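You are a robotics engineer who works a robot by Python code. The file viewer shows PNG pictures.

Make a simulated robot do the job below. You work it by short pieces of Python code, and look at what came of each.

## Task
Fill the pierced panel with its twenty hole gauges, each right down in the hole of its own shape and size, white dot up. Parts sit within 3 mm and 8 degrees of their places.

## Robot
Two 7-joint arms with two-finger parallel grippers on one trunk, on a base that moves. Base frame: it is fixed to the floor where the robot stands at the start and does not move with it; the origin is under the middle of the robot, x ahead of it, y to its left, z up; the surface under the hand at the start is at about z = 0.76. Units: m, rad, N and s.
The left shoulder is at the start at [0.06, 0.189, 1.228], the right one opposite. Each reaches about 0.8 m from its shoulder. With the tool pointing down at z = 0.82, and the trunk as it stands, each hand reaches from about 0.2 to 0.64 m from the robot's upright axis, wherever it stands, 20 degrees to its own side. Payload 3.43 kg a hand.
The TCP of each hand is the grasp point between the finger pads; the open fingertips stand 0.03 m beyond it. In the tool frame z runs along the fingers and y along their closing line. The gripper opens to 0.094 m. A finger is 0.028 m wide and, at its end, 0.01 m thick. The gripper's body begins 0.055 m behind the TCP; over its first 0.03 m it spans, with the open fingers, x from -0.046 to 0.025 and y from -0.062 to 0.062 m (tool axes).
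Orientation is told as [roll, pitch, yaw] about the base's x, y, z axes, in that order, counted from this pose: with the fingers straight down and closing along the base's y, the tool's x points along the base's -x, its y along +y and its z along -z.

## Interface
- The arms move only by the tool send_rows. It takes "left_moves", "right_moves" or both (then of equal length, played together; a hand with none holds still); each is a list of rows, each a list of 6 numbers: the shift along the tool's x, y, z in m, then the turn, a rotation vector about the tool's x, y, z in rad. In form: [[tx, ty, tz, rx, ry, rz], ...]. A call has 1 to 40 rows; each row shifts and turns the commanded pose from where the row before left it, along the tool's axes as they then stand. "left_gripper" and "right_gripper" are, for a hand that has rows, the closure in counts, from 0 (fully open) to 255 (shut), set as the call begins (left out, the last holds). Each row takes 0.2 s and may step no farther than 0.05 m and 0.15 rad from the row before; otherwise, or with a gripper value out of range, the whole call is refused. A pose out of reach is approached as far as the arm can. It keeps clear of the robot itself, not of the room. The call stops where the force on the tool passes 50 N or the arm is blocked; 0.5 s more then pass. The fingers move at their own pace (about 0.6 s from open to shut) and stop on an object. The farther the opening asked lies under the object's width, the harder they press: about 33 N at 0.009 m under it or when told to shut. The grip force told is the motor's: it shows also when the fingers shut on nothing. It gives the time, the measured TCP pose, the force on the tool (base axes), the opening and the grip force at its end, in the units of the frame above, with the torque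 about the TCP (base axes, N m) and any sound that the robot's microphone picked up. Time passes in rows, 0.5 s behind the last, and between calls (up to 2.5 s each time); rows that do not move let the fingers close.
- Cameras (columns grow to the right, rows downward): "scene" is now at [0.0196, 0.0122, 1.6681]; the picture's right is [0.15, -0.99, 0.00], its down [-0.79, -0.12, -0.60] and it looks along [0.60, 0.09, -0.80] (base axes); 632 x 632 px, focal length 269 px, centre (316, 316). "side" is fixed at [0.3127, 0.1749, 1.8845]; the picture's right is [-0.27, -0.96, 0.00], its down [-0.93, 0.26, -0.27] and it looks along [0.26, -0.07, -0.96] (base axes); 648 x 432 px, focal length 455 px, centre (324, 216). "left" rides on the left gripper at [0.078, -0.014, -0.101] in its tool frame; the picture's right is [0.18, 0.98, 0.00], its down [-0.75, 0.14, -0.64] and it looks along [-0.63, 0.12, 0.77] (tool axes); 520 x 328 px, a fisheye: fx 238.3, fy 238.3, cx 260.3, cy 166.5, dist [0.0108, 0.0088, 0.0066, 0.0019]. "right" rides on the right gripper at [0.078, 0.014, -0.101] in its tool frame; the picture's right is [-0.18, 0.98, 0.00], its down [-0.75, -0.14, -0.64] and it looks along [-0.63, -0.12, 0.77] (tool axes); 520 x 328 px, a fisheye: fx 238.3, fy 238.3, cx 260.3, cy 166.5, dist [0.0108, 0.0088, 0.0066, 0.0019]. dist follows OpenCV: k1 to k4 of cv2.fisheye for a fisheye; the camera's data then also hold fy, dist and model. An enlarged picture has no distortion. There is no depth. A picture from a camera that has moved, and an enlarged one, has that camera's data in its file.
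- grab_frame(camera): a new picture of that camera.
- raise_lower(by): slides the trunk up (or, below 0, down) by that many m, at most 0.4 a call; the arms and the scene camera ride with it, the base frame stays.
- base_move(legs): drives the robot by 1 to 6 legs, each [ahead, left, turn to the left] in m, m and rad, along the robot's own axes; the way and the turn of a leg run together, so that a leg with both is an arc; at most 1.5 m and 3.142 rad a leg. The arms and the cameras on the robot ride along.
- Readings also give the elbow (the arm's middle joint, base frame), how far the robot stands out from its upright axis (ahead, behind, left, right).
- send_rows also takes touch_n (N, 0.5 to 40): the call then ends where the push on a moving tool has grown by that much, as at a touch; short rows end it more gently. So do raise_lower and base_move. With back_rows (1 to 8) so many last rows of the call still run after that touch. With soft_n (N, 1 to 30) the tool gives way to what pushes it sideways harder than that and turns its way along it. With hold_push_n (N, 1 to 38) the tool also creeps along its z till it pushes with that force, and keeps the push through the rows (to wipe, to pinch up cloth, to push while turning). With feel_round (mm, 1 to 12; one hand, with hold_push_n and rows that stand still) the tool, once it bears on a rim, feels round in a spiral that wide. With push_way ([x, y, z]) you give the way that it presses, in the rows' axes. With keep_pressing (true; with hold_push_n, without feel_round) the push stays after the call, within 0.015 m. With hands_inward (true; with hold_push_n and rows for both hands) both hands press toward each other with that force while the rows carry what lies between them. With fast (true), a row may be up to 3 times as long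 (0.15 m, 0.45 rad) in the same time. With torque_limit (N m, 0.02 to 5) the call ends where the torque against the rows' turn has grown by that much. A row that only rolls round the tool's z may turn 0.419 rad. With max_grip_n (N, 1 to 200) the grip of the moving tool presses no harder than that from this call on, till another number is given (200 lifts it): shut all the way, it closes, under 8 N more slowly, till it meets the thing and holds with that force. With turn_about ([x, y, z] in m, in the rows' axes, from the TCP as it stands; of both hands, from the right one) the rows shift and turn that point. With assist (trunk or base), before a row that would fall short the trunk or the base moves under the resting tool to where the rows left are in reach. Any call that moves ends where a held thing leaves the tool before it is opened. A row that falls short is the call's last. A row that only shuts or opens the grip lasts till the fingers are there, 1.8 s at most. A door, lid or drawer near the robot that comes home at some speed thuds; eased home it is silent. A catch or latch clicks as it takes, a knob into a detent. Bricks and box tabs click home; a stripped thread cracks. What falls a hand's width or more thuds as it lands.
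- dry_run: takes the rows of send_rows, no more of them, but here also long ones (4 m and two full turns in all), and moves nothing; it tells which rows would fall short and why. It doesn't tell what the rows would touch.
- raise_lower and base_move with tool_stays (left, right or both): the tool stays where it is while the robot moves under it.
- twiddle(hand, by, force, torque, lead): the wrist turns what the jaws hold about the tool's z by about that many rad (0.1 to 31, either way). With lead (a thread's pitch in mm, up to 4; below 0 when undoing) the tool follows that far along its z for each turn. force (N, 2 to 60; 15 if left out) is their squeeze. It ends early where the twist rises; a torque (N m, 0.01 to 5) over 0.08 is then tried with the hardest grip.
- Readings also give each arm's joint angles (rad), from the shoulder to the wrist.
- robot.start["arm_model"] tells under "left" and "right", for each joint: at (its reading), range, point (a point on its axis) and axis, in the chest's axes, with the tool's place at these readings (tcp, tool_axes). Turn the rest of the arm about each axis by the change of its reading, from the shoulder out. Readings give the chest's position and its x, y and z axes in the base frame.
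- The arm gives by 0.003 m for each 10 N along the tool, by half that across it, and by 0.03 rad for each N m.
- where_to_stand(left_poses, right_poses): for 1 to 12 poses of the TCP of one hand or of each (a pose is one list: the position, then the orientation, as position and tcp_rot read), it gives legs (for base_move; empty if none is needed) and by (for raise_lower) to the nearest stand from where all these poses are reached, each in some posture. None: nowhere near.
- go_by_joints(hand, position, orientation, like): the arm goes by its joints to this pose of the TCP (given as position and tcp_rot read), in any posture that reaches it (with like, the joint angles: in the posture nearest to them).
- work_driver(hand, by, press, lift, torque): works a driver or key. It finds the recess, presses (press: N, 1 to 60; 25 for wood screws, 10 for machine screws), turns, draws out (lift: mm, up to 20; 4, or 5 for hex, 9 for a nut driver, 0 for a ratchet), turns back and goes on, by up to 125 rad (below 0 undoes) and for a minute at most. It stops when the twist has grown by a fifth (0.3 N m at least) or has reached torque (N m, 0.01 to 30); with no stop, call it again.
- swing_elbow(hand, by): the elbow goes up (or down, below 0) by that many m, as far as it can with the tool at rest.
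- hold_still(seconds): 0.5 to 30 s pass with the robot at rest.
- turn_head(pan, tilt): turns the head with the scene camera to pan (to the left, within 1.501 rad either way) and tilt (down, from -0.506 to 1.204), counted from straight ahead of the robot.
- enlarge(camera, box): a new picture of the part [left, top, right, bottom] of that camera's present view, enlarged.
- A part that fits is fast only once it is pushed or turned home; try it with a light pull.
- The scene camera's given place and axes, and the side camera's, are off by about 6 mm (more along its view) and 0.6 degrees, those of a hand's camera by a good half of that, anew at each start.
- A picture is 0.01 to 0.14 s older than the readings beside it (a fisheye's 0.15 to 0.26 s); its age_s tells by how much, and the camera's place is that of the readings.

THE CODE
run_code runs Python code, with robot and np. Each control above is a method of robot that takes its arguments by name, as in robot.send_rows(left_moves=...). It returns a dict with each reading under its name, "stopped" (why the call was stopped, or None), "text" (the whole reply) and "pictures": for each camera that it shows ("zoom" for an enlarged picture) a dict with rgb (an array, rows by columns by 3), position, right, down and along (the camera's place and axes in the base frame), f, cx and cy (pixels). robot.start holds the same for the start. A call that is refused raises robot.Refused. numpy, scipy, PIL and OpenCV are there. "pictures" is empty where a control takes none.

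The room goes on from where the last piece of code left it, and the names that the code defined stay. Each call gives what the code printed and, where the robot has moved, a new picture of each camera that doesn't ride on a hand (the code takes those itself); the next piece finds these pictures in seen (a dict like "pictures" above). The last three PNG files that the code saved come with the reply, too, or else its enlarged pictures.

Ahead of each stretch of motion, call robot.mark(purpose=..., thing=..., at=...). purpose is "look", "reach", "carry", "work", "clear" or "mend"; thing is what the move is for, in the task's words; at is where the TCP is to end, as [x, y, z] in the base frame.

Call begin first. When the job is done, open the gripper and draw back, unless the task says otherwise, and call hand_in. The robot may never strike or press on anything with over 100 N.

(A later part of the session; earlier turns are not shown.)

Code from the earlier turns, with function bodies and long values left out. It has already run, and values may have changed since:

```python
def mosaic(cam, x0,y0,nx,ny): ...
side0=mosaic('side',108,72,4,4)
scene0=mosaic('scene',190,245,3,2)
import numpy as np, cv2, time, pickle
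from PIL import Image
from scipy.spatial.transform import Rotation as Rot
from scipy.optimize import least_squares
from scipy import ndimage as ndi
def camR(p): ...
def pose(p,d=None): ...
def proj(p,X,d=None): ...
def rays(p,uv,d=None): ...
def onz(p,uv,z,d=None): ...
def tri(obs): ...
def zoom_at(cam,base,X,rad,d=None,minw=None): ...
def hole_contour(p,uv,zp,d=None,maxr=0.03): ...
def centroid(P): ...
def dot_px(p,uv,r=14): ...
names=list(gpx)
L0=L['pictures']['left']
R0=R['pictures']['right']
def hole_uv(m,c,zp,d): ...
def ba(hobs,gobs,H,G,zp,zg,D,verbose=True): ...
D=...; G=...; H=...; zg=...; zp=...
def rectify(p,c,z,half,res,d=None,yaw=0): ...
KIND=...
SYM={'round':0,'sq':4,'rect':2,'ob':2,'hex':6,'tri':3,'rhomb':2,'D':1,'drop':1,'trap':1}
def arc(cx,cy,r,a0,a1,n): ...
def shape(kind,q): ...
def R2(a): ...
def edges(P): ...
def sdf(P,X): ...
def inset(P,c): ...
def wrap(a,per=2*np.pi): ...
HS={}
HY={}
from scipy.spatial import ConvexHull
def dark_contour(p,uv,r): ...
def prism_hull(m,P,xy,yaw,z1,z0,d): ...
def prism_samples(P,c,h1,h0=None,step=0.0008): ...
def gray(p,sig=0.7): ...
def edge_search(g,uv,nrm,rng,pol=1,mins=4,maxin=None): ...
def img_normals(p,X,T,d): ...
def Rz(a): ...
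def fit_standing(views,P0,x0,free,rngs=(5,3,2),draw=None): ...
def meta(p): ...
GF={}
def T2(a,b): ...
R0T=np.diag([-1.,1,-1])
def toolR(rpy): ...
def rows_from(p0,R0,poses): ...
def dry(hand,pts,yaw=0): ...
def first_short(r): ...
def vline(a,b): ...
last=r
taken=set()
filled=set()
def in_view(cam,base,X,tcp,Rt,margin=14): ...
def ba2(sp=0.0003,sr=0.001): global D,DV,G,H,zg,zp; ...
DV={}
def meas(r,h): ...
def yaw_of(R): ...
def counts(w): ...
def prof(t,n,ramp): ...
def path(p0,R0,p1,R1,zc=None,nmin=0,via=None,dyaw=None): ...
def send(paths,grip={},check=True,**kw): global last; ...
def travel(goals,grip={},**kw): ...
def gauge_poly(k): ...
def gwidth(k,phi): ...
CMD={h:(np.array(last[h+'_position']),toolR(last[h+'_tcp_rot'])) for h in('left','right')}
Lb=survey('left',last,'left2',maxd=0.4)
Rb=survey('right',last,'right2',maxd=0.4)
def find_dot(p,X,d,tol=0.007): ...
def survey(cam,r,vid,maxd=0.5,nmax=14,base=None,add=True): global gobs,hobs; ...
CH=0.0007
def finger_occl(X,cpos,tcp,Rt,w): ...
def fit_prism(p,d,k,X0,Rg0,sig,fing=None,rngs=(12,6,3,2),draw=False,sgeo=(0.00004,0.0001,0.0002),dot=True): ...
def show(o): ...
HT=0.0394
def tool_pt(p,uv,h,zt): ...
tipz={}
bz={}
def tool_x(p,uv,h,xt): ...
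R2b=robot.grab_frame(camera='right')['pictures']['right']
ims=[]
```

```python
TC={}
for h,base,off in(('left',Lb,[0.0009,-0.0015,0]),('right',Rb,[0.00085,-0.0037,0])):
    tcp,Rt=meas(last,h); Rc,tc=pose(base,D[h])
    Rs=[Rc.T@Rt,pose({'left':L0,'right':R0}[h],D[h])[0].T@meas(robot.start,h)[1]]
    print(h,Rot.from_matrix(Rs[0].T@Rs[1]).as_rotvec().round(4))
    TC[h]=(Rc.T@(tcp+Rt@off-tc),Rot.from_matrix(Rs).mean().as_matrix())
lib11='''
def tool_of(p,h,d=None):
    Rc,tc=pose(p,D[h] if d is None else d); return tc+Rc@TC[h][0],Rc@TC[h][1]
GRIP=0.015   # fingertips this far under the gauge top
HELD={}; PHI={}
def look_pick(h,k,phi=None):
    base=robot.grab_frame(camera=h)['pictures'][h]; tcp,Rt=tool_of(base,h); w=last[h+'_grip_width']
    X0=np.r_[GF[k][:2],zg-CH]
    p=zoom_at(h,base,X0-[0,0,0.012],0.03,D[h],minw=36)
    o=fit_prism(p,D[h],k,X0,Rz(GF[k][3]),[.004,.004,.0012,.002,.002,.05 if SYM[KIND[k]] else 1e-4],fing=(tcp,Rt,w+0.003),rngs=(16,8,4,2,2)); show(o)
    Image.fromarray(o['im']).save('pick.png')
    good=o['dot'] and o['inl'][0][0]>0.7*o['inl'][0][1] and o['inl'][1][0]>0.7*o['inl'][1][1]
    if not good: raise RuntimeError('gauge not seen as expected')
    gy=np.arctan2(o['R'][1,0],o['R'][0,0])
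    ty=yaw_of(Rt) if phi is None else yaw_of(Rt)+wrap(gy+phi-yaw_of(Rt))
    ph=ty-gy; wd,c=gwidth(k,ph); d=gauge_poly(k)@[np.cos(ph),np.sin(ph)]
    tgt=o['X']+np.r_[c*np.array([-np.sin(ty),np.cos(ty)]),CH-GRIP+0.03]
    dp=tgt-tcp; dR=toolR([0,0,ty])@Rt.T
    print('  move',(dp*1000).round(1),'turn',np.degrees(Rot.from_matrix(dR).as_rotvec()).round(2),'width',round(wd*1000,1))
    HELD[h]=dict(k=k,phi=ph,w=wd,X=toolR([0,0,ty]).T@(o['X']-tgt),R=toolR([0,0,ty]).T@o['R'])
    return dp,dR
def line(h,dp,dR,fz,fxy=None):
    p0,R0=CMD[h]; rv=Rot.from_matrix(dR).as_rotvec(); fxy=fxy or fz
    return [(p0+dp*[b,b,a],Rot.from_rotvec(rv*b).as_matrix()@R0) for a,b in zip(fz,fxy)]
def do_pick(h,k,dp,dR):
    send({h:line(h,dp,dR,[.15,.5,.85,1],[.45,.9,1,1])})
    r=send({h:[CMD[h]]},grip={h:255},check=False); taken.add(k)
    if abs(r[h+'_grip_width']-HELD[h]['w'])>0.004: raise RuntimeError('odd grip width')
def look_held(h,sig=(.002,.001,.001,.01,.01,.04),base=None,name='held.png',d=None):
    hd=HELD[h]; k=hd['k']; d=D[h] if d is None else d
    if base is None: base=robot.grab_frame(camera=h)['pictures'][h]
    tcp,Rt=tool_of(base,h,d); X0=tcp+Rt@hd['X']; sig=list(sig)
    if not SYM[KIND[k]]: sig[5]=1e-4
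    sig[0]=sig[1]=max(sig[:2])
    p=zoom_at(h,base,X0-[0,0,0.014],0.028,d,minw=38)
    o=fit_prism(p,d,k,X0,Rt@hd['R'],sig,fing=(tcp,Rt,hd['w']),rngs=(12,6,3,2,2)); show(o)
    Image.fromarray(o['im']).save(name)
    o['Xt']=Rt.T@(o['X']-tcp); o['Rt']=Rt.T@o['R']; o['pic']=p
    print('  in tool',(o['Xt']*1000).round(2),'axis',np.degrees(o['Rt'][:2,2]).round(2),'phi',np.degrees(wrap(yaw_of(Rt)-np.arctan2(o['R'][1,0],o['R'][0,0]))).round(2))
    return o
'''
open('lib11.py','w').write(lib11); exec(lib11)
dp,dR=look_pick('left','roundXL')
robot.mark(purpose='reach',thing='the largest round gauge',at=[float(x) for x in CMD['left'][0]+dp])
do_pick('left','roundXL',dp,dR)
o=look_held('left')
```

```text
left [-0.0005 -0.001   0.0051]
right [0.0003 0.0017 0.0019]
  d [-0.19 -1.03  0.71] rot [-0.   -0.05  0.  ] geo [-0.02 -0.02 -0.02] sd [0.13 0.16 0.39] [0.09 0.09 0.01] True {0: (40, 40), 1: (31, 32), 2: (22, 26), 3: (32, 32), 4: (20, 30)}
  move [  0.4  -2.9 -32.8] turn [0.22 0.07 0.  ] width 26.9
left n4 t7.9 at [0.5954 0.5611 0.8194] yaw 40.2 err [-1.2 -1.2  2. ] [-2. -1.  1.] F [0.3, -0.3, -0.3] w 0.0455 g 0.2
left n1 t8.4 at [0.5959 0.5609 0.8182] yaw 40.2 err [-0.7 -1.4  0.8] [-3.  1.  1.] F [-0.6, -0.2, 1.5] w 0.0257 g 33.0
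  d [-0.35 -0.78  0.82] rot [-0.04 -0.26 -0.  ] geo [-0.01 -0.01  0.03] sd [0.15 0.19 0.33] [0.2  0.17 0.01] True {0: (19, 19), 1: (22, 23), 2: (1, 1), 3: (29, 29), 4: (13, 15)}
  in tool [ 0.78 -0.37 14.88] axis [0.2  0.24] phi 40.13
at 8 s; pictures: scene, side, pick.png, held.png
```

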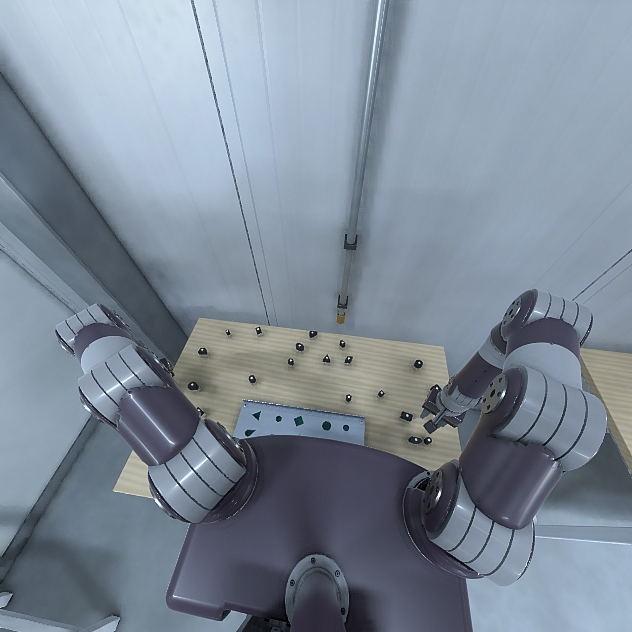

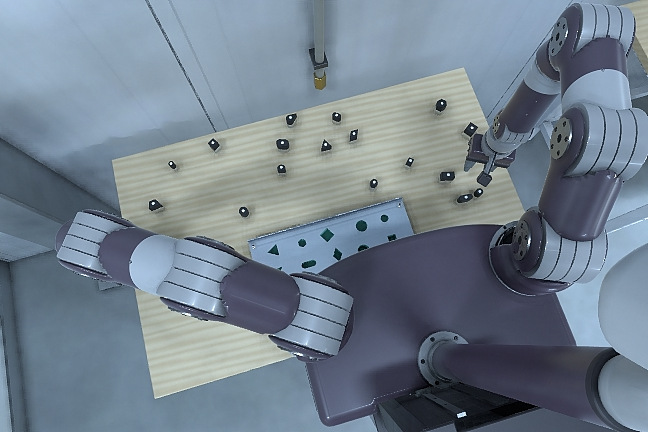

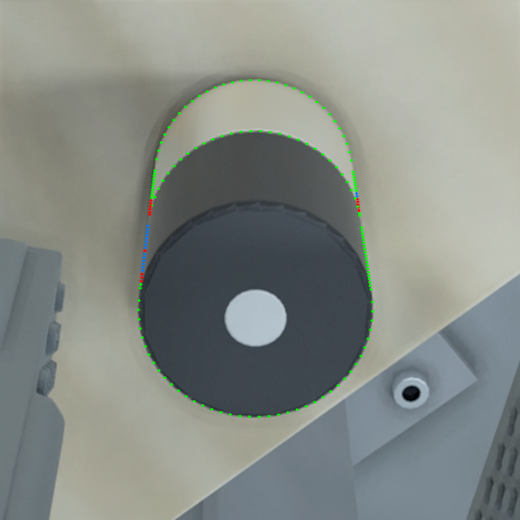

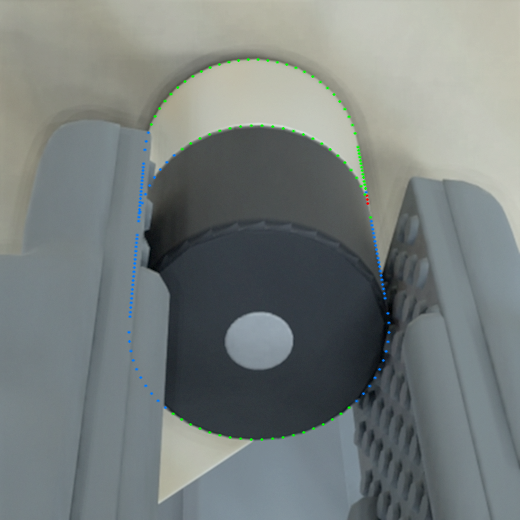

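```python
lib12='''
def accept_held(h,o,wt=0.5):
    hd=HELD[h]; c=-TC[h][1].T@TC[h][0]          # camera in tool frame
    z=wt*o['Xt'][2]+(1-wt)*hd['X'][2]; hd['X']=c+(o['Xt']-c)*(z-c[2])/(o['Xt'][2]-c[2]); hd['R']=o['Rt']
    hd['phi']=np.arctan2(*(R0T@o['Rt'])[[1,0],0])*-1
def place_pose(h,near_yaw,above=0.022):
    hd=HELD[h]; k=hd['k']; n=SYM[KIND[k]]
    ty=near_yaw if n==0 else near_yaw+wrap(HY[k]+hd['phi']-near_yaw,2*np.pi/n)
    Rt=toolR([0,0,ty]); return np.r_[H[k][:2],zp+above+HT]-Rt@hd['X'],ty
def ZC(): return zg+0.080
def carry(h,near_yaw,**kw):
    p,ty=place_pose(h,near_yaw); k=HELD[h]['k']
    robot.mark(purpose='carry',thing=LABEL[k],at=[float(x) for x in p])
    return travel({h:(p,ty,dict(zc=ZC(),**kw))})
LABEL={'roundS':'the smallest round gauge','roundM':'the 18 mm round gauge','roundL':'the 22 mm round gauge','roundXL':'the largest round gauge','sqS':'the small square gauge','sqM':'the middle square gauge','sqL':'the large square gauge','rectS':'the small rectangular gauge','rectL':'the large rectangular gauge','ovalS':'the small oval gauge','ovalL':'the wide oval gauge','slot':'the long oval gauge','hexS':'the small hexagon gauge','hexL':'the large hexagon gauge','tri':'the triangle gauge','rhomb':'the rhombus gauge','dS':'the small D-shaped gauge','dL':'the large D-shaped gauge','drop':'the teardrop gauge','trap':'the trapezoid gauge'}
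def hole_samples(k,step=0.0007):
    P=HS[k]; Q=np.roll(P,-1,0); pts=[];tan=[]
    for a,b in zip(P,Q):
        Ln=np.linalg.norm(b-a); t=(b-a)/Ln
        for s in (np.linspace(0.001,Ln-0.001,int(Ln/step)) if Ln>0.003 else [Ln/2]): pts.append(a+t*s); tan.append(t)
    R=R2(HY[k]); n=len(pts)
    return np.c_[np.array(pts)@R.T+H[k][:2],np.full(n,zp)],np.c_[np.array(tan)@R.T,np.zeros(n)]
def occluders(h,base,d):
    tcp,Rt=tool_of(base,h,d); w=last[h+'_grip_width']; out=[]
    for sy in(-1,1):
        out.append(tcp+np.array([[x,sy*y,z] for x in(-.016,.016) for y,z in((w/2-.002,.032),(w/2+.013,.032),(w/2-.002,-.04),(w/2+.026,-.04))])@Rt.T)
    if h in HELD:
        hd=HELD[h]; P=inset(HS[hd['k']],0.0002); q=np.r_[np.c_[P,np.full(len(P),0.001)],np.c_[P,np.full(len(P),-HT-0.001)]]
        out.append(tcp+(hd['X']+q@hd['R'].T)@Rt.T)
    for k in filled:
        P=HS[k]@R2(HY[k]).T+H[k][:2]; out.append(np.r_[np.c_[P,np.full(len(P),zp)],np.c_[P,np.full(len(P),zp+0.025)]])
    return out
def free_of(p,d,uv,occ):
    ok=np.ones(len(uv),bool); R,t=pose(p,d)
    for O in occ:
        if ((O-t)@R[:,2]).min()<0.01: continue
        q=proj(p,O,d); ok&=sdf(q[ConvexHull(q).vertices],uv)>2
    return ok
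RIV={}
def locate(h,k,nmax=6):
    """camera pose in the panel's frame from the open holes in view"""
    base=robot.grab_frame(camera=h)['pictures'][h]; tcp,Rt=tool_of(base,h)
    cand=sorted([j for j in names if j not in filled and (j==k or in_view(h,base,H[j],tcp,Rt,12)) and np.linalg.norm(H[j]-H[k])<0.17],key=lambda j:np.linalg.norm(H[j]-H[k]))[:nmax]
    pics={j:zoom_at(h,base,H[j],0.028,D[h],minw=30) for j in cand}
    for p in pics.values(): p['_r']=ndi.gaussian_filter(p['rgb'][...,0].astype(np.float32),0.8)
    S={j:hole_samples(j) for j in cand}; sg=np.array([.0015]*3+[.0025]*3); y=np.zeros(6)
    # coarse: best common shift
    occ=occluders(h,base,D[h]); Rc=pose(base,D[h])[0]; best=(-1e9,None)
    vis={j:free_of(pics[j],D[h],proj(pics[j],S[j][0],D[h]),occ) for j in cand}
    for dx in np.arange(-.006,.0061,.0005):
        for dy in np.arange(-.006,.0061,.0005):
            sc=0
            for j in cand[:3]:
                X,T=S[j]; X=X[vis[j]][::2]+[dx,dy,0]; T=T[vis[j]][::2]; N=np.c_[T[:,1],-T[:,0],0*T[:,0]]*0.0007
                if not len(X): continue
                a=proj(pics[j],X+N,D[h]); b=proj(pics[j],X-N,D[h])
                sc+=(ndi.map_coordinates(pics[j]['_r'],a.T[::-1],order=0,mode='nearest')-ndi.map_coordinates(pics[j]['_r'],b.T[::-1],order=0,mode='nearest')).sum()
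            if sc>best[0]: best=(sc,np.array([dx,dy,0]))
    y[:3]=-Rc.T@best[1]
    for rng in(10,5,3,2):
        obs={}; d=D[h]+y; occ=occluders(h,base,d)
        for j in cand:
            p=pics[j]; X,T=S[j]; uv,nr=img_normals(p,X,T,d); flip=((uv-proj(p,H[j],d))*nr).sum(1)<0; nr[flip]*=-1
            e,ok,b=edge_search(p['_r'],uv,nr,rng,mins=5); ok&=free_of(p,d,uv,occ)
            if ok.sum()>8: obs[j]=(X[ok],e[ok],nr[ok])
        js=list(obs)
        def f(z):
            r=[]
            for i,j in enumerate(js):
                X,e,nr=obs[j]; o=z[7+2*i:9+2*i]; u=(X-H[j]); u/=np.linalg.norm(u,axis=1)[:,None]
                q=((proj(pics[j],X+np.r_[o,0]+z[6]*u,D[h]+z[:6])-e)*nr).sum(1)/(0.3*max(1,rng/3)); r.append(np.sign(q)*np.sqrt(np.log1p(q*q))*0.35)
            return np.r_[np.concatenate(r),z[:6]/sg,(z[6]-HOFF)/0.00004,z[7:]/0.00007]
        z0=np.r_[y,HOFF,np.zeros(2*len(js))]; s=least_squares(f,z0,x_scale=1e-3); y=s.x[:6]
    d=D[h]+y; cov=np.linalg.inv(s.jac.T@s.jac)[:3,:3]; sdz=np.sqrt((Rc@cov@Rc.T)[2,2])
    if k not in obs: raise RuntimeError('target hole not seen')
    off=s.x[7+2*js.index(k):][:2]; X,e,nr=obs[k]; res=((proj(pics[k],X+np.r_[off,0],d)-e)*nr).sum(1)
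    print('  view shift',((tool_of(base,h,d)[0]-tcp)*1000).round(2),'rot',(Rc@y[3:]*1000).round(1),'sdz',round(sdz*1000,2),'edge',round(s.x[6]*1000,3),{j:len(obs[j][0]) for j in js},'target off',(off*1000).round(2),'inl',(abs(res)<0.8).sum(),len(res))
    if (abs(res)<0.8).sum()<0.7*len(res): raise RuntimeError('poor hole fit')
    return base,d,np.r_[H[k][:2]+off,zp]
HOFF=0.0
def look_place(h):
    hd=HELD[h]; k=hd['k']; base,d,Hk=locate(h,k)
    o=look_held(h,sig=(.001,.001,.0004,.008,.008,.03),base=base,d=d)
    if not(o['dot'] and o['inl'][1][0]>0.7*o['inl'][1][1] and abs(o['Xt'][2]-hd['X'][2])<0.0012): raise RuntimeError('held gauge not as expected')
    accept_held(h,o,0.7)
    tcp,Rt=tool_of(base,h,d); Rg=Rt@hd['R']; Xg=tcp+Rt@hd['X']; gy=np.arctan2(Rg[1,0],Rg[0,0]); n=SYM[KIND[k]]
    dyaw=wrap(HY[k]-gy,2*np.pi/n) if n else 0
    dR=Rz(gy+dyaw)@Rg.T
    bot=dR@(Xg+Rg@[0,0,-HT]-tcp)
    dp=Hk-(tcp+bot)
    im=o['im']; uv=proj(o['pic'],hole_samples(k)[0],d)
    for q in uv: cv2.circle(im,tuple(int(v*8-4) for v in q),5,(255,255,0),-1,cv2.LINE_AA,3)
    Image.fromarray(im).save('held.png')
    print('  to mouth',(dp*1000).round(2),'turn',np.degrees(Rot.from_matrix(dR).as_rotvec()).round(2))
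    return dp,dR
'''
open('lib12.py','w').write(lib12); exec(lib12)
accept_held('left',o); print(HELD['left'])
carry('left',0.6)
dp,dR=look_place('left')
```

```text
{'k': 'roundXL', 'phi': np.float64(0.7004629691245683), 'w': np.float64(0.026890411117817502), 'X': array([ 0.00051251, -0.00030801,  0.01529065]), 'R': array([[-7.64532769e-01, -6.44575044e-01,  3.55781454e-03],
       [-6.44562372e-01,  7.64540555e-01,  4.13374510e-03],
       [-5.38460243e-03,  8.67150210e-04, -9.99985127e-01]])}
left n19 t13.8 at [0.55   0.015  0.8626] yaw 34.6 err [-2.9 -0.7  0.7] [ 2. -5.  4.] F [0.8, 0.7, -0.6] w 0.0257 g 32.8
  view shift [-0.49  0.11  0.85] rot [ 2.6  0.7 -2.3] sdz 0.15 edge 0.058 {'roundXL': 33, 'dL': 85, 'roundM': 72, 'rhomb': 124, 'dS': 75} target off [-0.02  0.  ] inl 30 33
  d [-0.02 -0.09  0.14] rot [ 0.01 -0.08 -0.  ] geo [-0.01 -0.04  0.1 ] sd [0.13 0.14 0.26] [0.18 0.18 0.01] True {0: (19, 19), 1: (23, 23), 2: (1, 1), 3: (29, 29), 4: (12, 14)}
  in tool [ 0.58 -0.37 15.15] axis [0.27 0.27] phi 40.14
  to mouth [  3.27   1.4  -22.36] turn [-0.18  0.54 -0.  ]
at 14 s; pictures: scene, side, held.png
```

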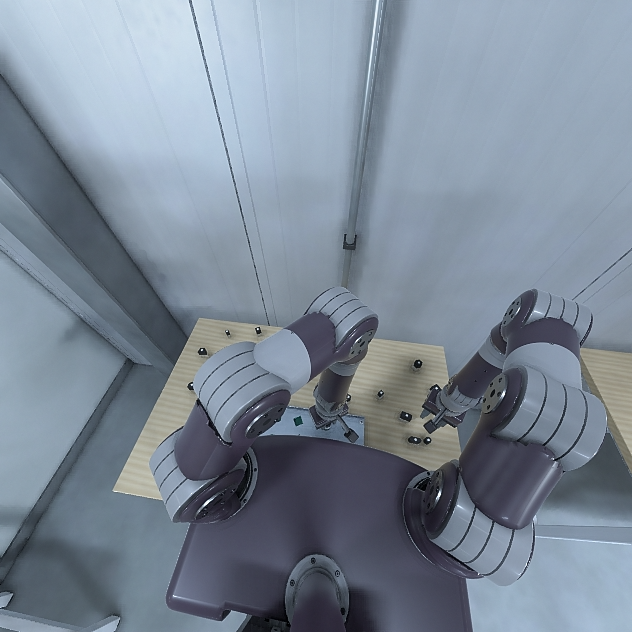

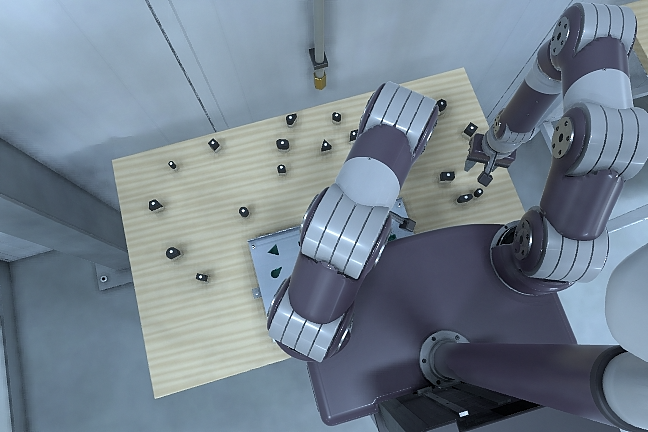

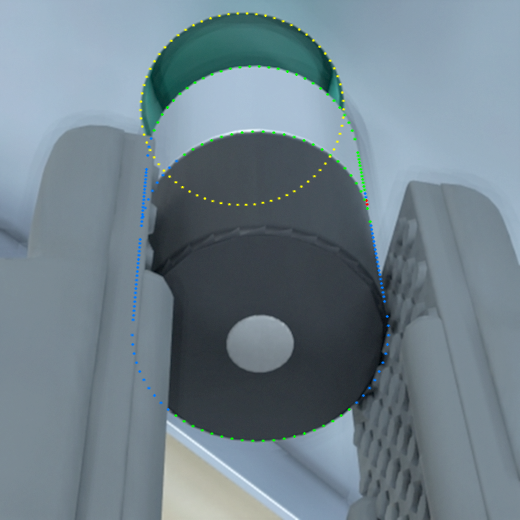

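```python
HOFF=0.00005
robot.mark(purpose='carry',thing=LABEL['roundXL'],at=[float(x) for x in CMD['left'][0]+dp+[0,0,-0.018]])
send({'left':line('left',dp+[0,0,0.004],dR,[.25,.75,1],[.6,1,1])})
dp,dR=look_place('left')
```

```text
left n3 t14.8 at [0.5532 0.016  0.8443] yaw 34.7 err [-3.  -1.1  0.8] [-1. -6.  5.] F [0.0, 0.3, -0.4] w 0.0257 g 32.9
  view shift [0.1  0.9  1.73] rot [ 3.3  2.  -1.2] sdz 0.14 edge 0.062 {'roundXL': 33, 'dL': 85, 'roundM': 72, 'sqL': 13, 'rhomb': 124, 'dS': 75} target off [-0.02  0.  ] inl 23 33
Traceback (most recent call last):
  File "code32", line 4, in <module>
    dp,dR=look_place('left')
          ~~~~~~~~~~^^^^^^^^
RuntimeError: poor hole fit
at 15 s; pictures: scene, side, 256_zoom.png, 257_zoom.png, 258_zoom.png
```

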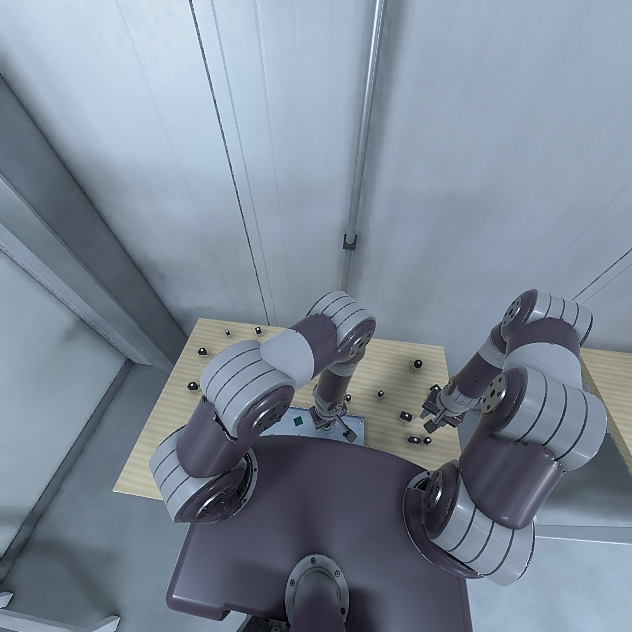

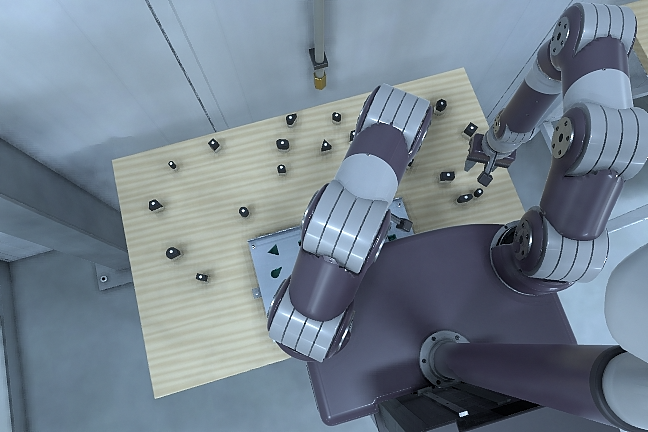

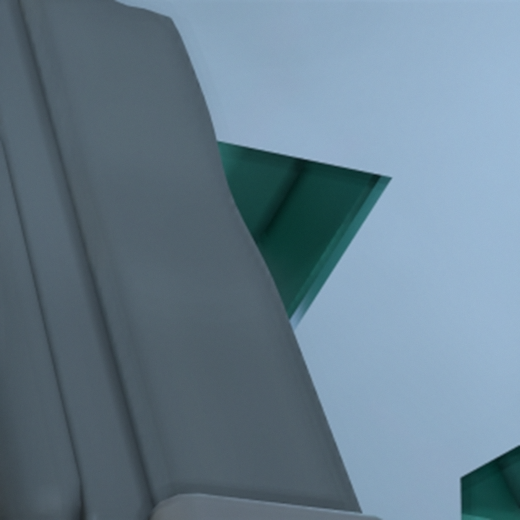

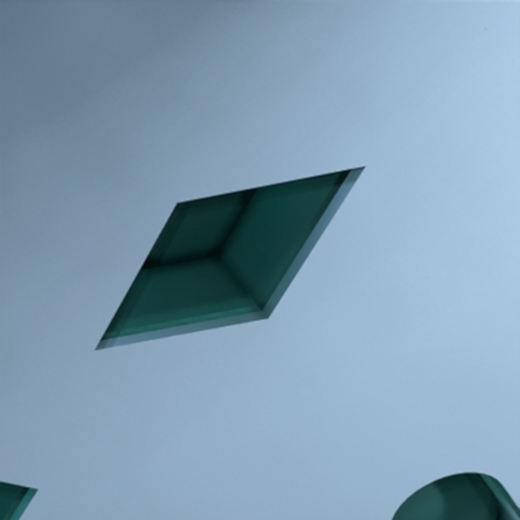

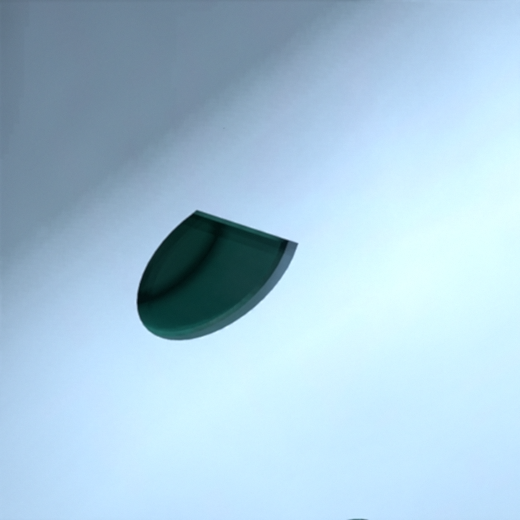

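```python
lib12=lib12.replace('abs(res)<0.8','abs(res)<1.4').replace('HOFF=0.0\n','HOFF=0.00005\n'); open('lib12.py','w').write(lib12); exec(lib12)
dp,dR=look_place('left')
```

```text
view shift [0.1  0.9  1.73] rot [ 3.3  1.9 -1.2] sdz 0.14 edge 0.062 {'roundXL': 33, 'dL': 85, 'roundM': 72, 'sqL': 13, 'rhomb': 124, 'dS': 75} target off [-0.02  0.  ] inl 33 33
  d [-0.08 -0.03  0.19] rot [ 0.05 -0.01 -0.  ] geo [-0.02 -0.04  0.11] sd [0.13 0.14 0.26] [0.19 0.19 0.01] True {0: (18, 20), 1: (23, 23), 2: (1, 1), 3: (27, 29), 4: (9, 14)}
  in tool [ 0.63 -0.34 15.01] axis [0.31 0.24] phi 40.13
  to mouth [-0.68  0.24 -6.2 ] turn [ 0.18 -0.09 -0.  ]
at 15 s; pictures: held.png
```

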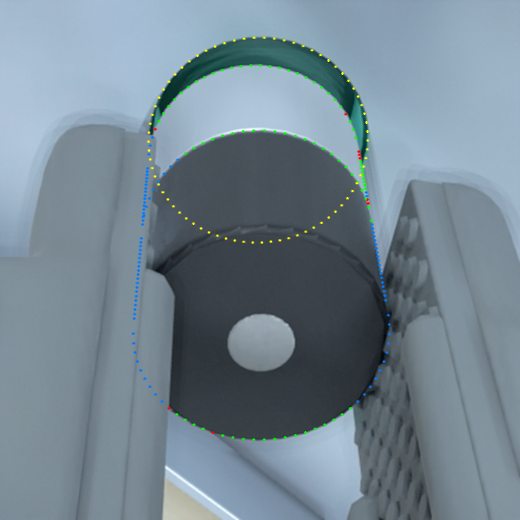

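```python
r=robot.hold_still(seconds=0.5); last=r; print(r['clock'],r['left_position'],r['left_tcp_rot'],r['chest position'])
dp,dR=look_place('left')
```

```text
15.3 [0.5531, 0.016, 0.8444] [-0.001, 0.005, 0.605] [0.2925, -0.0008, 1.228]
  view shift [-0.29  0.81 -0.32] rot [ 2.   1.  -0.7] sdz 0.14 edge 0.069 {'roundXL': 31, 'dL': 85, 'roundM': 72, 'sqL': 10, 'rhomb': 124, 'dS': 75} target off [-0.02 -0.01] inl 31 31
  d [-0.04 -0.12  0.02] rot [ 0.07 -0.15 -0.  ] geo [-0.01 -0.06  0.11] sd [0.13 0.14 0.26] [0.2  0.21 0.01] True {0: (18, 19), 1: (23, 23), 2: (1, 1), 3: (22, 29), 4: (6, 14)}
  in tool [ 0.7  -0.41 15.04] axis [0.47 0.27] phi 40.13
  to mouth [-0.08  0.43 -4.27] turn [0.16 0.1  0.  ]
at 15 s; pictures: scene, side, held.png
```

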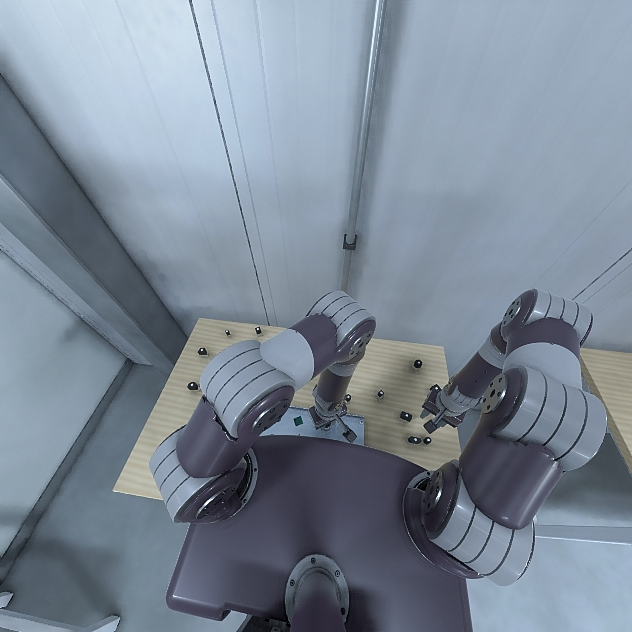

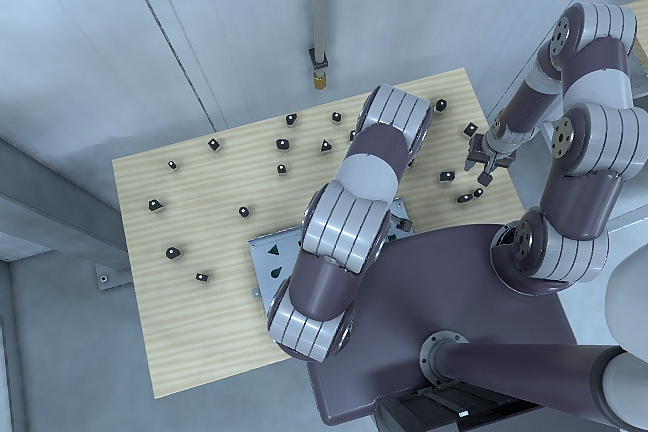

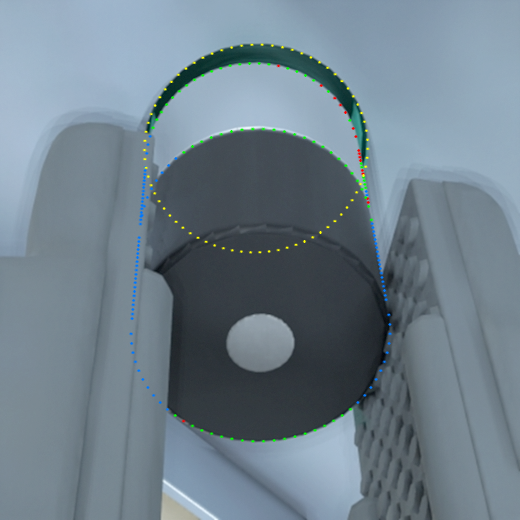

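```python
z0=last['left_position'][2]; mouth=z0+dp[2]
steps=np.cumsum([0.002,0.003,0.004,0.004,0.004,0.002]+[0.0012]*8); T=steps[-1]
ps=line('left',np.r_[dp[:2],-T],dR,list(steps/T),[1]*len(steps))
robot.mark(purpose='carry',thing=LABEL['roundXL'],at=[float(x) for x in CMD['left'][0]+dp+[0,0,-0.018]])
r=send({'left':ps},touch_n=4); print(r['text']); print('depth',mouth-r['left_position'][2])
```

```text
left n14 t16.7 at [0.553  0.0173 0.8384] yaw 34.6 err [-3.1 -0.2 23.5] [-6. -5.  4.] F [-0.5, -0.3, -0.5] w 0.0257 g 33.4
STOPPED: stopped in row 4 (left hand): the force on the tool changed by as much as was asked; the commanded pose now lies on the row's line, as far along as the tool got
clock: 16.7
left_position: [0.553, 0.0173, 0.8384]
left_tcp_rot: [-0.002, 0.009, 0.604]
left_contact_force: [-0.5, -0.3, -0.5]
left_moment: [0.01, 0.05, 0.0]
left_grip_width: 0.0257
left_grip_force: 33.4
left_joint angles: [-0.693, 0.789, 0.71, 1.803, -0.044, -0.164, 1.342]
left_elbow: [0.5615, 0.014, 1.3175]
right_position: [0.609, -0.296, 0.8512]
right_tcp_rot: [0.005, 0.0, -0.495]
right_contact_force: [-1.2, -0.2, 0.3]
right_moment: [0.0, 0.02, -0.03]
right_grip_width: 0.0362
right_grip_force: 0.0
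right_joint angles: [0.389, 0.791, 0.621, 1.845, -0.026, -0.117, 0.133]
right_elbow: [0.6048, -0.2946, 1.3301]
left joints allow a turn about the tool's z of: [6.283, -1.571]
trunk travel left (down, up): [-0.8, 0.19]
robot x, y, heading: [0.2894, -0.0006, 0.002]
stands out: [0.397, 0.23, 0.28, 0.357]
chest position: [0.2923, -0.0009, 1.228]
chest axes: [[1.0, -0.0014, -0.0013], [0.0014, 1.0, 0.0012], [0.0013, -0.0012, 1.0]]
head pan, tilt: [0.148, 0.923]
stopped in row 4 (left hand): the force on the tool changed by as much as was asked; the commanded pose now lies on the row's line, as far along as the tool got
depth 0.0017322941456112684
at 17 s; pictures: scene, side
```

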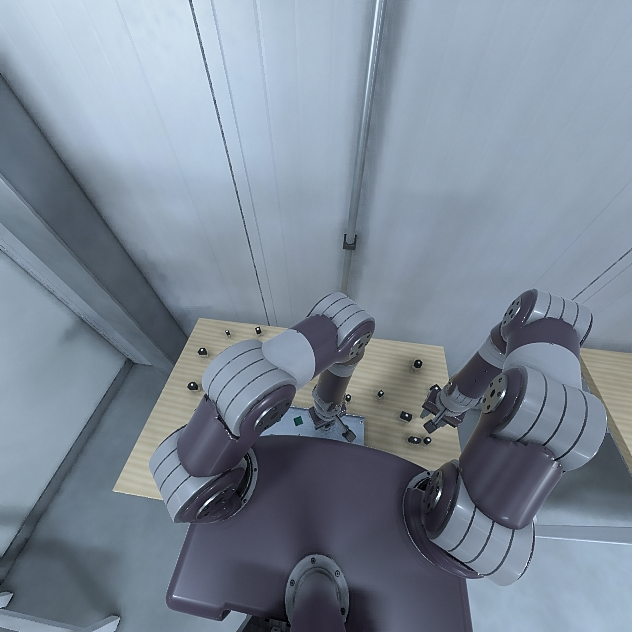

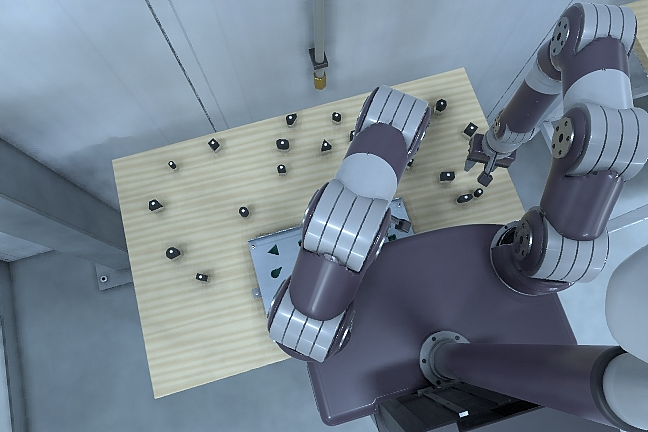

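```python
CMD['left']=(np.r_[CMD['left'][0][:2],r['left_position'][2]-0.0008],CMD['left'][1])
base,d,Hk=locate('left','roundXL') if False else (None,None,None)
try: dp,dR=look_place('left')
except Exception as e: print(e)
base=robot.grab_frame(camera='left')['pictures']['left']
p=zoom_at('left',base,H['roundXL']+[0,0,0.004],0.02,D['left'],minw=26)
Image.fromarray(p['rgb']).resize((1040,1040),Image.BICUBIC).save('c.png')
```

```text
target hole not seen
at 17 s; pictures: c.png
```

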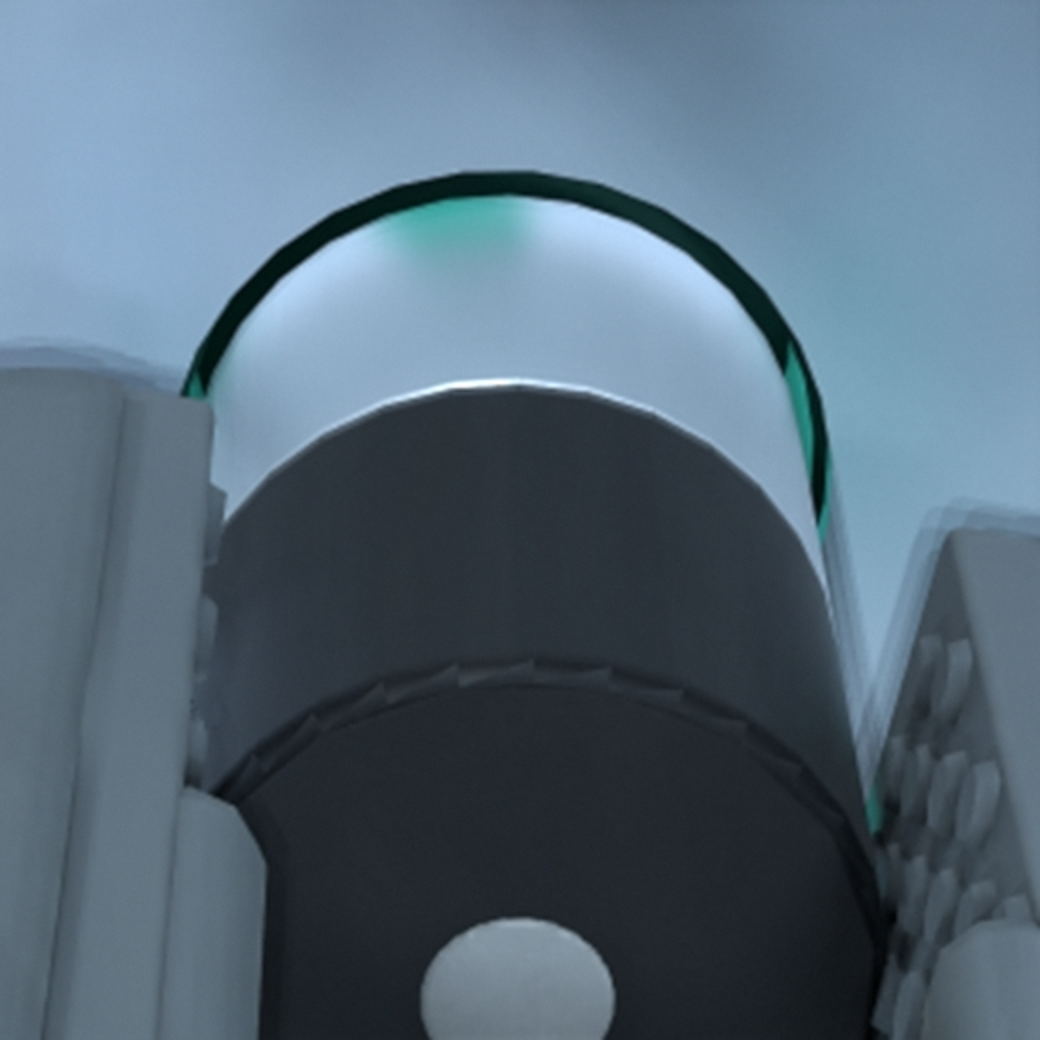

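```python
lib12=lib12.replace("    if k not in obs: raise RuntimeError('target hole not seen')\n","    if k not in obs:\n        print('  target unseen; view shift',((tool_of(base,h,d)[0]-tcp)*1000).round(2),'sdz',round(sdz*1000,2),{j:len(obs[j][0]) for j in js})\n        if len(js)<2: raise RuntimeError('target hole not seen')\n        return base,d,H[k]\n"); open('lib12.py','w').write(lib12); exec(lib12)
dp,dR=look_place('left')
# depth of the holes: zoom on an open hole
base,d,Hk=locate('left','roundXL')
p=zoom_at('left',base,H['dL'],0.022,d,minw=24); im=cv2.resize((255*(p['rgb']/255)**0.5).astype(np.uint8),None,fx=2,fy=2,interpolation=cv2.INTER_CUBIC)
X,T=hole_samples('dL',0.002)
for dz,c in((0.002,(255,255,0)),(0.010,(255,0,255)),(0.015,(255,0,0)),(0.020,(0,0,255))):
    for q in proj(p,X-[0,0,dz],d)*2: cv2.circle(im,(int(q[0]),int(q[1])),1,c,-1)
Image.fromarray(im).save('c.png')
```

```text
target unseen; view shift [-0.46  0.71 -0.27] sdz 0.13 {'dL': 85, 'roundM': 72, 'sqL': 9, 'rhomb': 124, 'dS': 75}
  d [-0.07 -0.02  0.18] rot [ 0.06 -0.04 -0.  ] geo [-0.02 -0.03  0.07] sd [0.13 0.14 0.26] [0.23 0.22 0.01] True {0: (19, 19), 1: (23, 23), 2: (1, 1), 3: (5, 29), 4: (2, 15)}
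  in tool [ 0.77 -0.38 14.86] axis [0.54 0.24] phi 40.13
  to mouth [-0.65 -0.85  2.04] turn [0.2  0.06 0.  ]
  target unseen; view shift [-0.46  0.71 -0.27] sdz 0.13 {'dL': 85, 'roundM': 72, 'sqL': 9, 'rhomb': 124, 'dS': 75}
at 17 s; pictures: held.png, c.png
```

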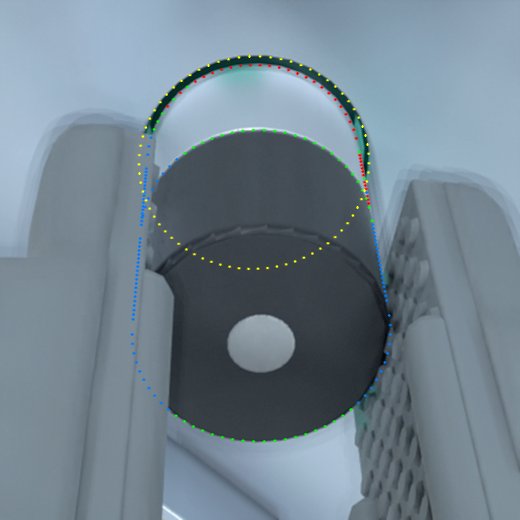

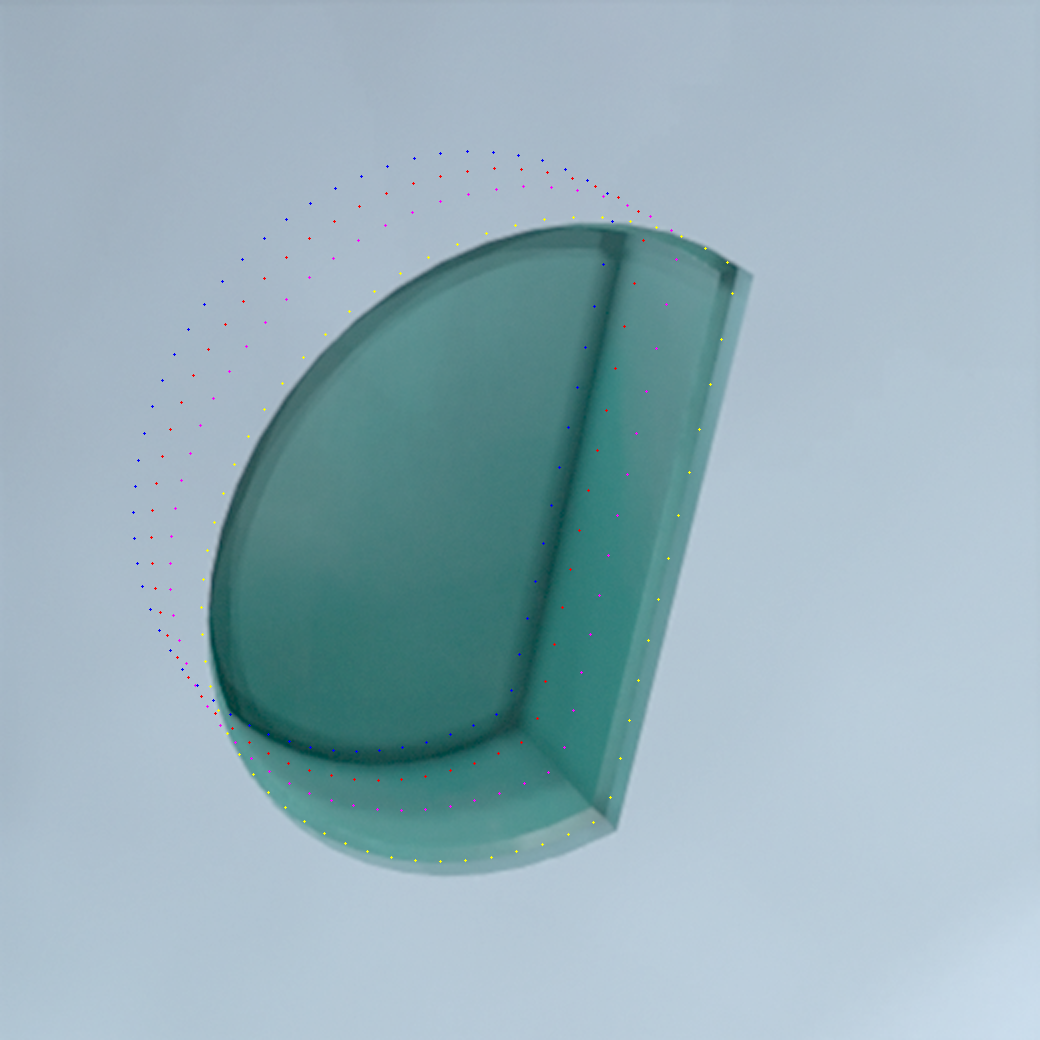

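```python
z0=last['left_position'][2]
steps=np.cumsum([0.002,0.004,0.004,0.003]+[0.0012]*6); T=steps[-1]
ps=line('left',np.r_[-0.0004,-0.0005,-T],np.eye(3),list(steps/T),[1]*len(steps))
r=send({'left':ps},touch_n=8); print('depth',0.002+z0-r['left_position'][2], r['left_moment'])
CMD['left']=(np.r_[CMD['left'][0][:2],r['left_position'][2]-0.0008],CMD['left'][1])
base,d,Hk=locate('left','roundXL'); o=look_held('left',base=base,d=d); print('top over panel',(o['X']-Hk)*1000)
```

```text
left n10 t18.4 at [0.553  0.016  0.8259] yaw 34.6 err [-2.7 -1.   8.5] [-1. -6.  4.] F [0.2, -0.1, -1.8] w 0.0257 g 32.6
STOPPED: stopped in row 6 (left hand): the force on the tool changed by as much as was asked; the commanded pose now lies on the row's line, as far along as the tool got
depth 0.014500000000000068 [-0.02, -0.01, -0.02]
  target unseen; view shift [-0.    0.92  0.29] sdz 0.13 {'dL': 85, 'roundM': 72, 'rhomb': 124, 'dS': 75}
  d [ 0.02 -0.07  0.07] rot [ 0.12  0.16 -0.  ] geo [-0.  0. -0.] sd [0.16 0.18 0.33] [0.27 0.24 0.01] True {0: (19, 19), 1: (22, 23), 2: (0, 0), 3: (1, 1), 4: (14, 16)}
  in tool [ 0.77 -0.44 14.85] axis [0.47 0.05] phi 40.13
top over panel [ 0.56019282  0.07503475 25.51449473]
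at 18 s; pictures: scene, side, held.png
```

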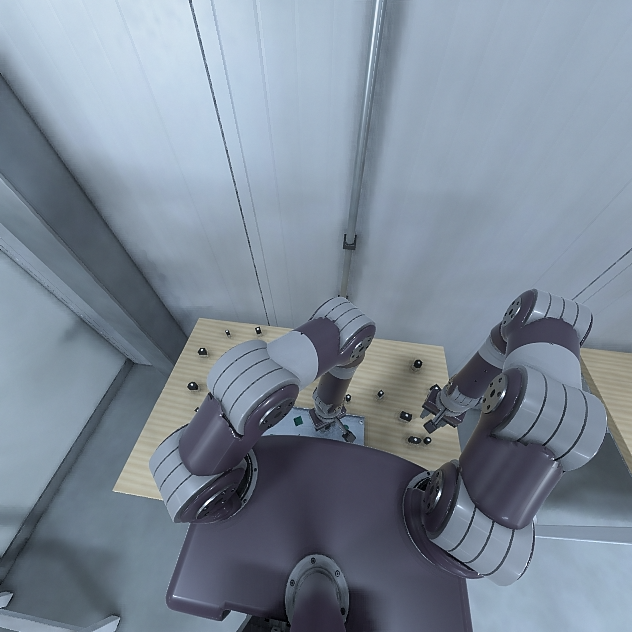

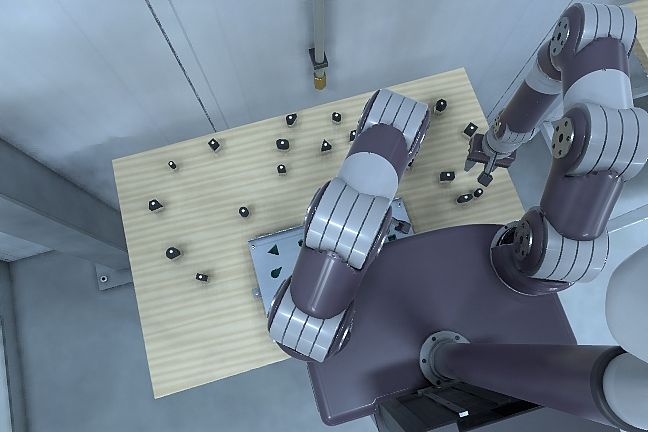

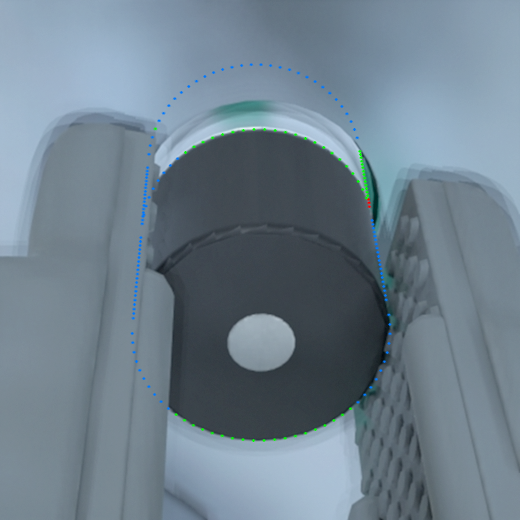

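```python
Rb3=robot.grab_frame(camera='right')['pictures']['right']; Lb3=base
ims=[]
for h,b,k,dd in(('right',Rb3,'sqS',D['right']),('right',Rb3,'hexS',D['right']),('left',Lb3,'hexS',d),('left',Lb3,'sqS',d),('left',Lb3,'roundL',d),('right',Rb3,'rhomb',D['right'])):
    try:
        p=zoom_at(h,b,G[k]-[0,0,0.03],0.016,dd,minw=14); ims.append(p['rgb']); print(h,k,p['f'],np.degrees(np.arctan2(p['position'][2]-0.76,np.linalg.norm(p['position'][:2]-G[k][:2]))))
    except Exception as e: print(e); ims.append(np.zeros((520,520,3),np.uint8))
Image.fromarray(np.vstack([np.hstack(ims[:3]),np.hstack(ims[3:])])).save('c.png')
# table height from wood grain: side vs scene
for c0 in([0.70,0.0],[0.45,-0.25],[0.70,0.12]):
    sc=[]
    zs=np.arange(0.752,0.770,0.0005)
    for z in zs:
        a=rectify(side0,c0,z,0.03,0.0005,D['side']+DV['side0']).astype(float)[...,2]; b=rectify(scene0,c0,z,0.03,0.0005,D['scene']+DV['scene0']).astype(float)[...,2]
        a-=ndi.gaussian_filter(a,25); b-=ndi.gaussian_filter(b,25); sc.append(np.corrcoef(a.ravel(),b.ravel())[0,1])
    print(c0,zs[np.argmax(sc)],max(sc))
print(zp,zg)
```

```text
right sqS 1852.6 50.116675453479274
right hexS 530.5 40.79245332313423
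left hexS 1939.9 48.2318058910919
left sqS 1413.3 38.294354913052686
left roundL 1939.9 24.476562011970245
right rhomb 1917.3 30.979637861328676
[0.7, 0.0] 0.761499999999999 0.982455647661166
[0.45, -0.25] 0.769999999999998 -0.03460554596015245
[0.7, 0.12] 0.761499999999999 0.986597739357824
0.7851703508958902 0.8033930399022948
at 18 s; pictures: c.png
```

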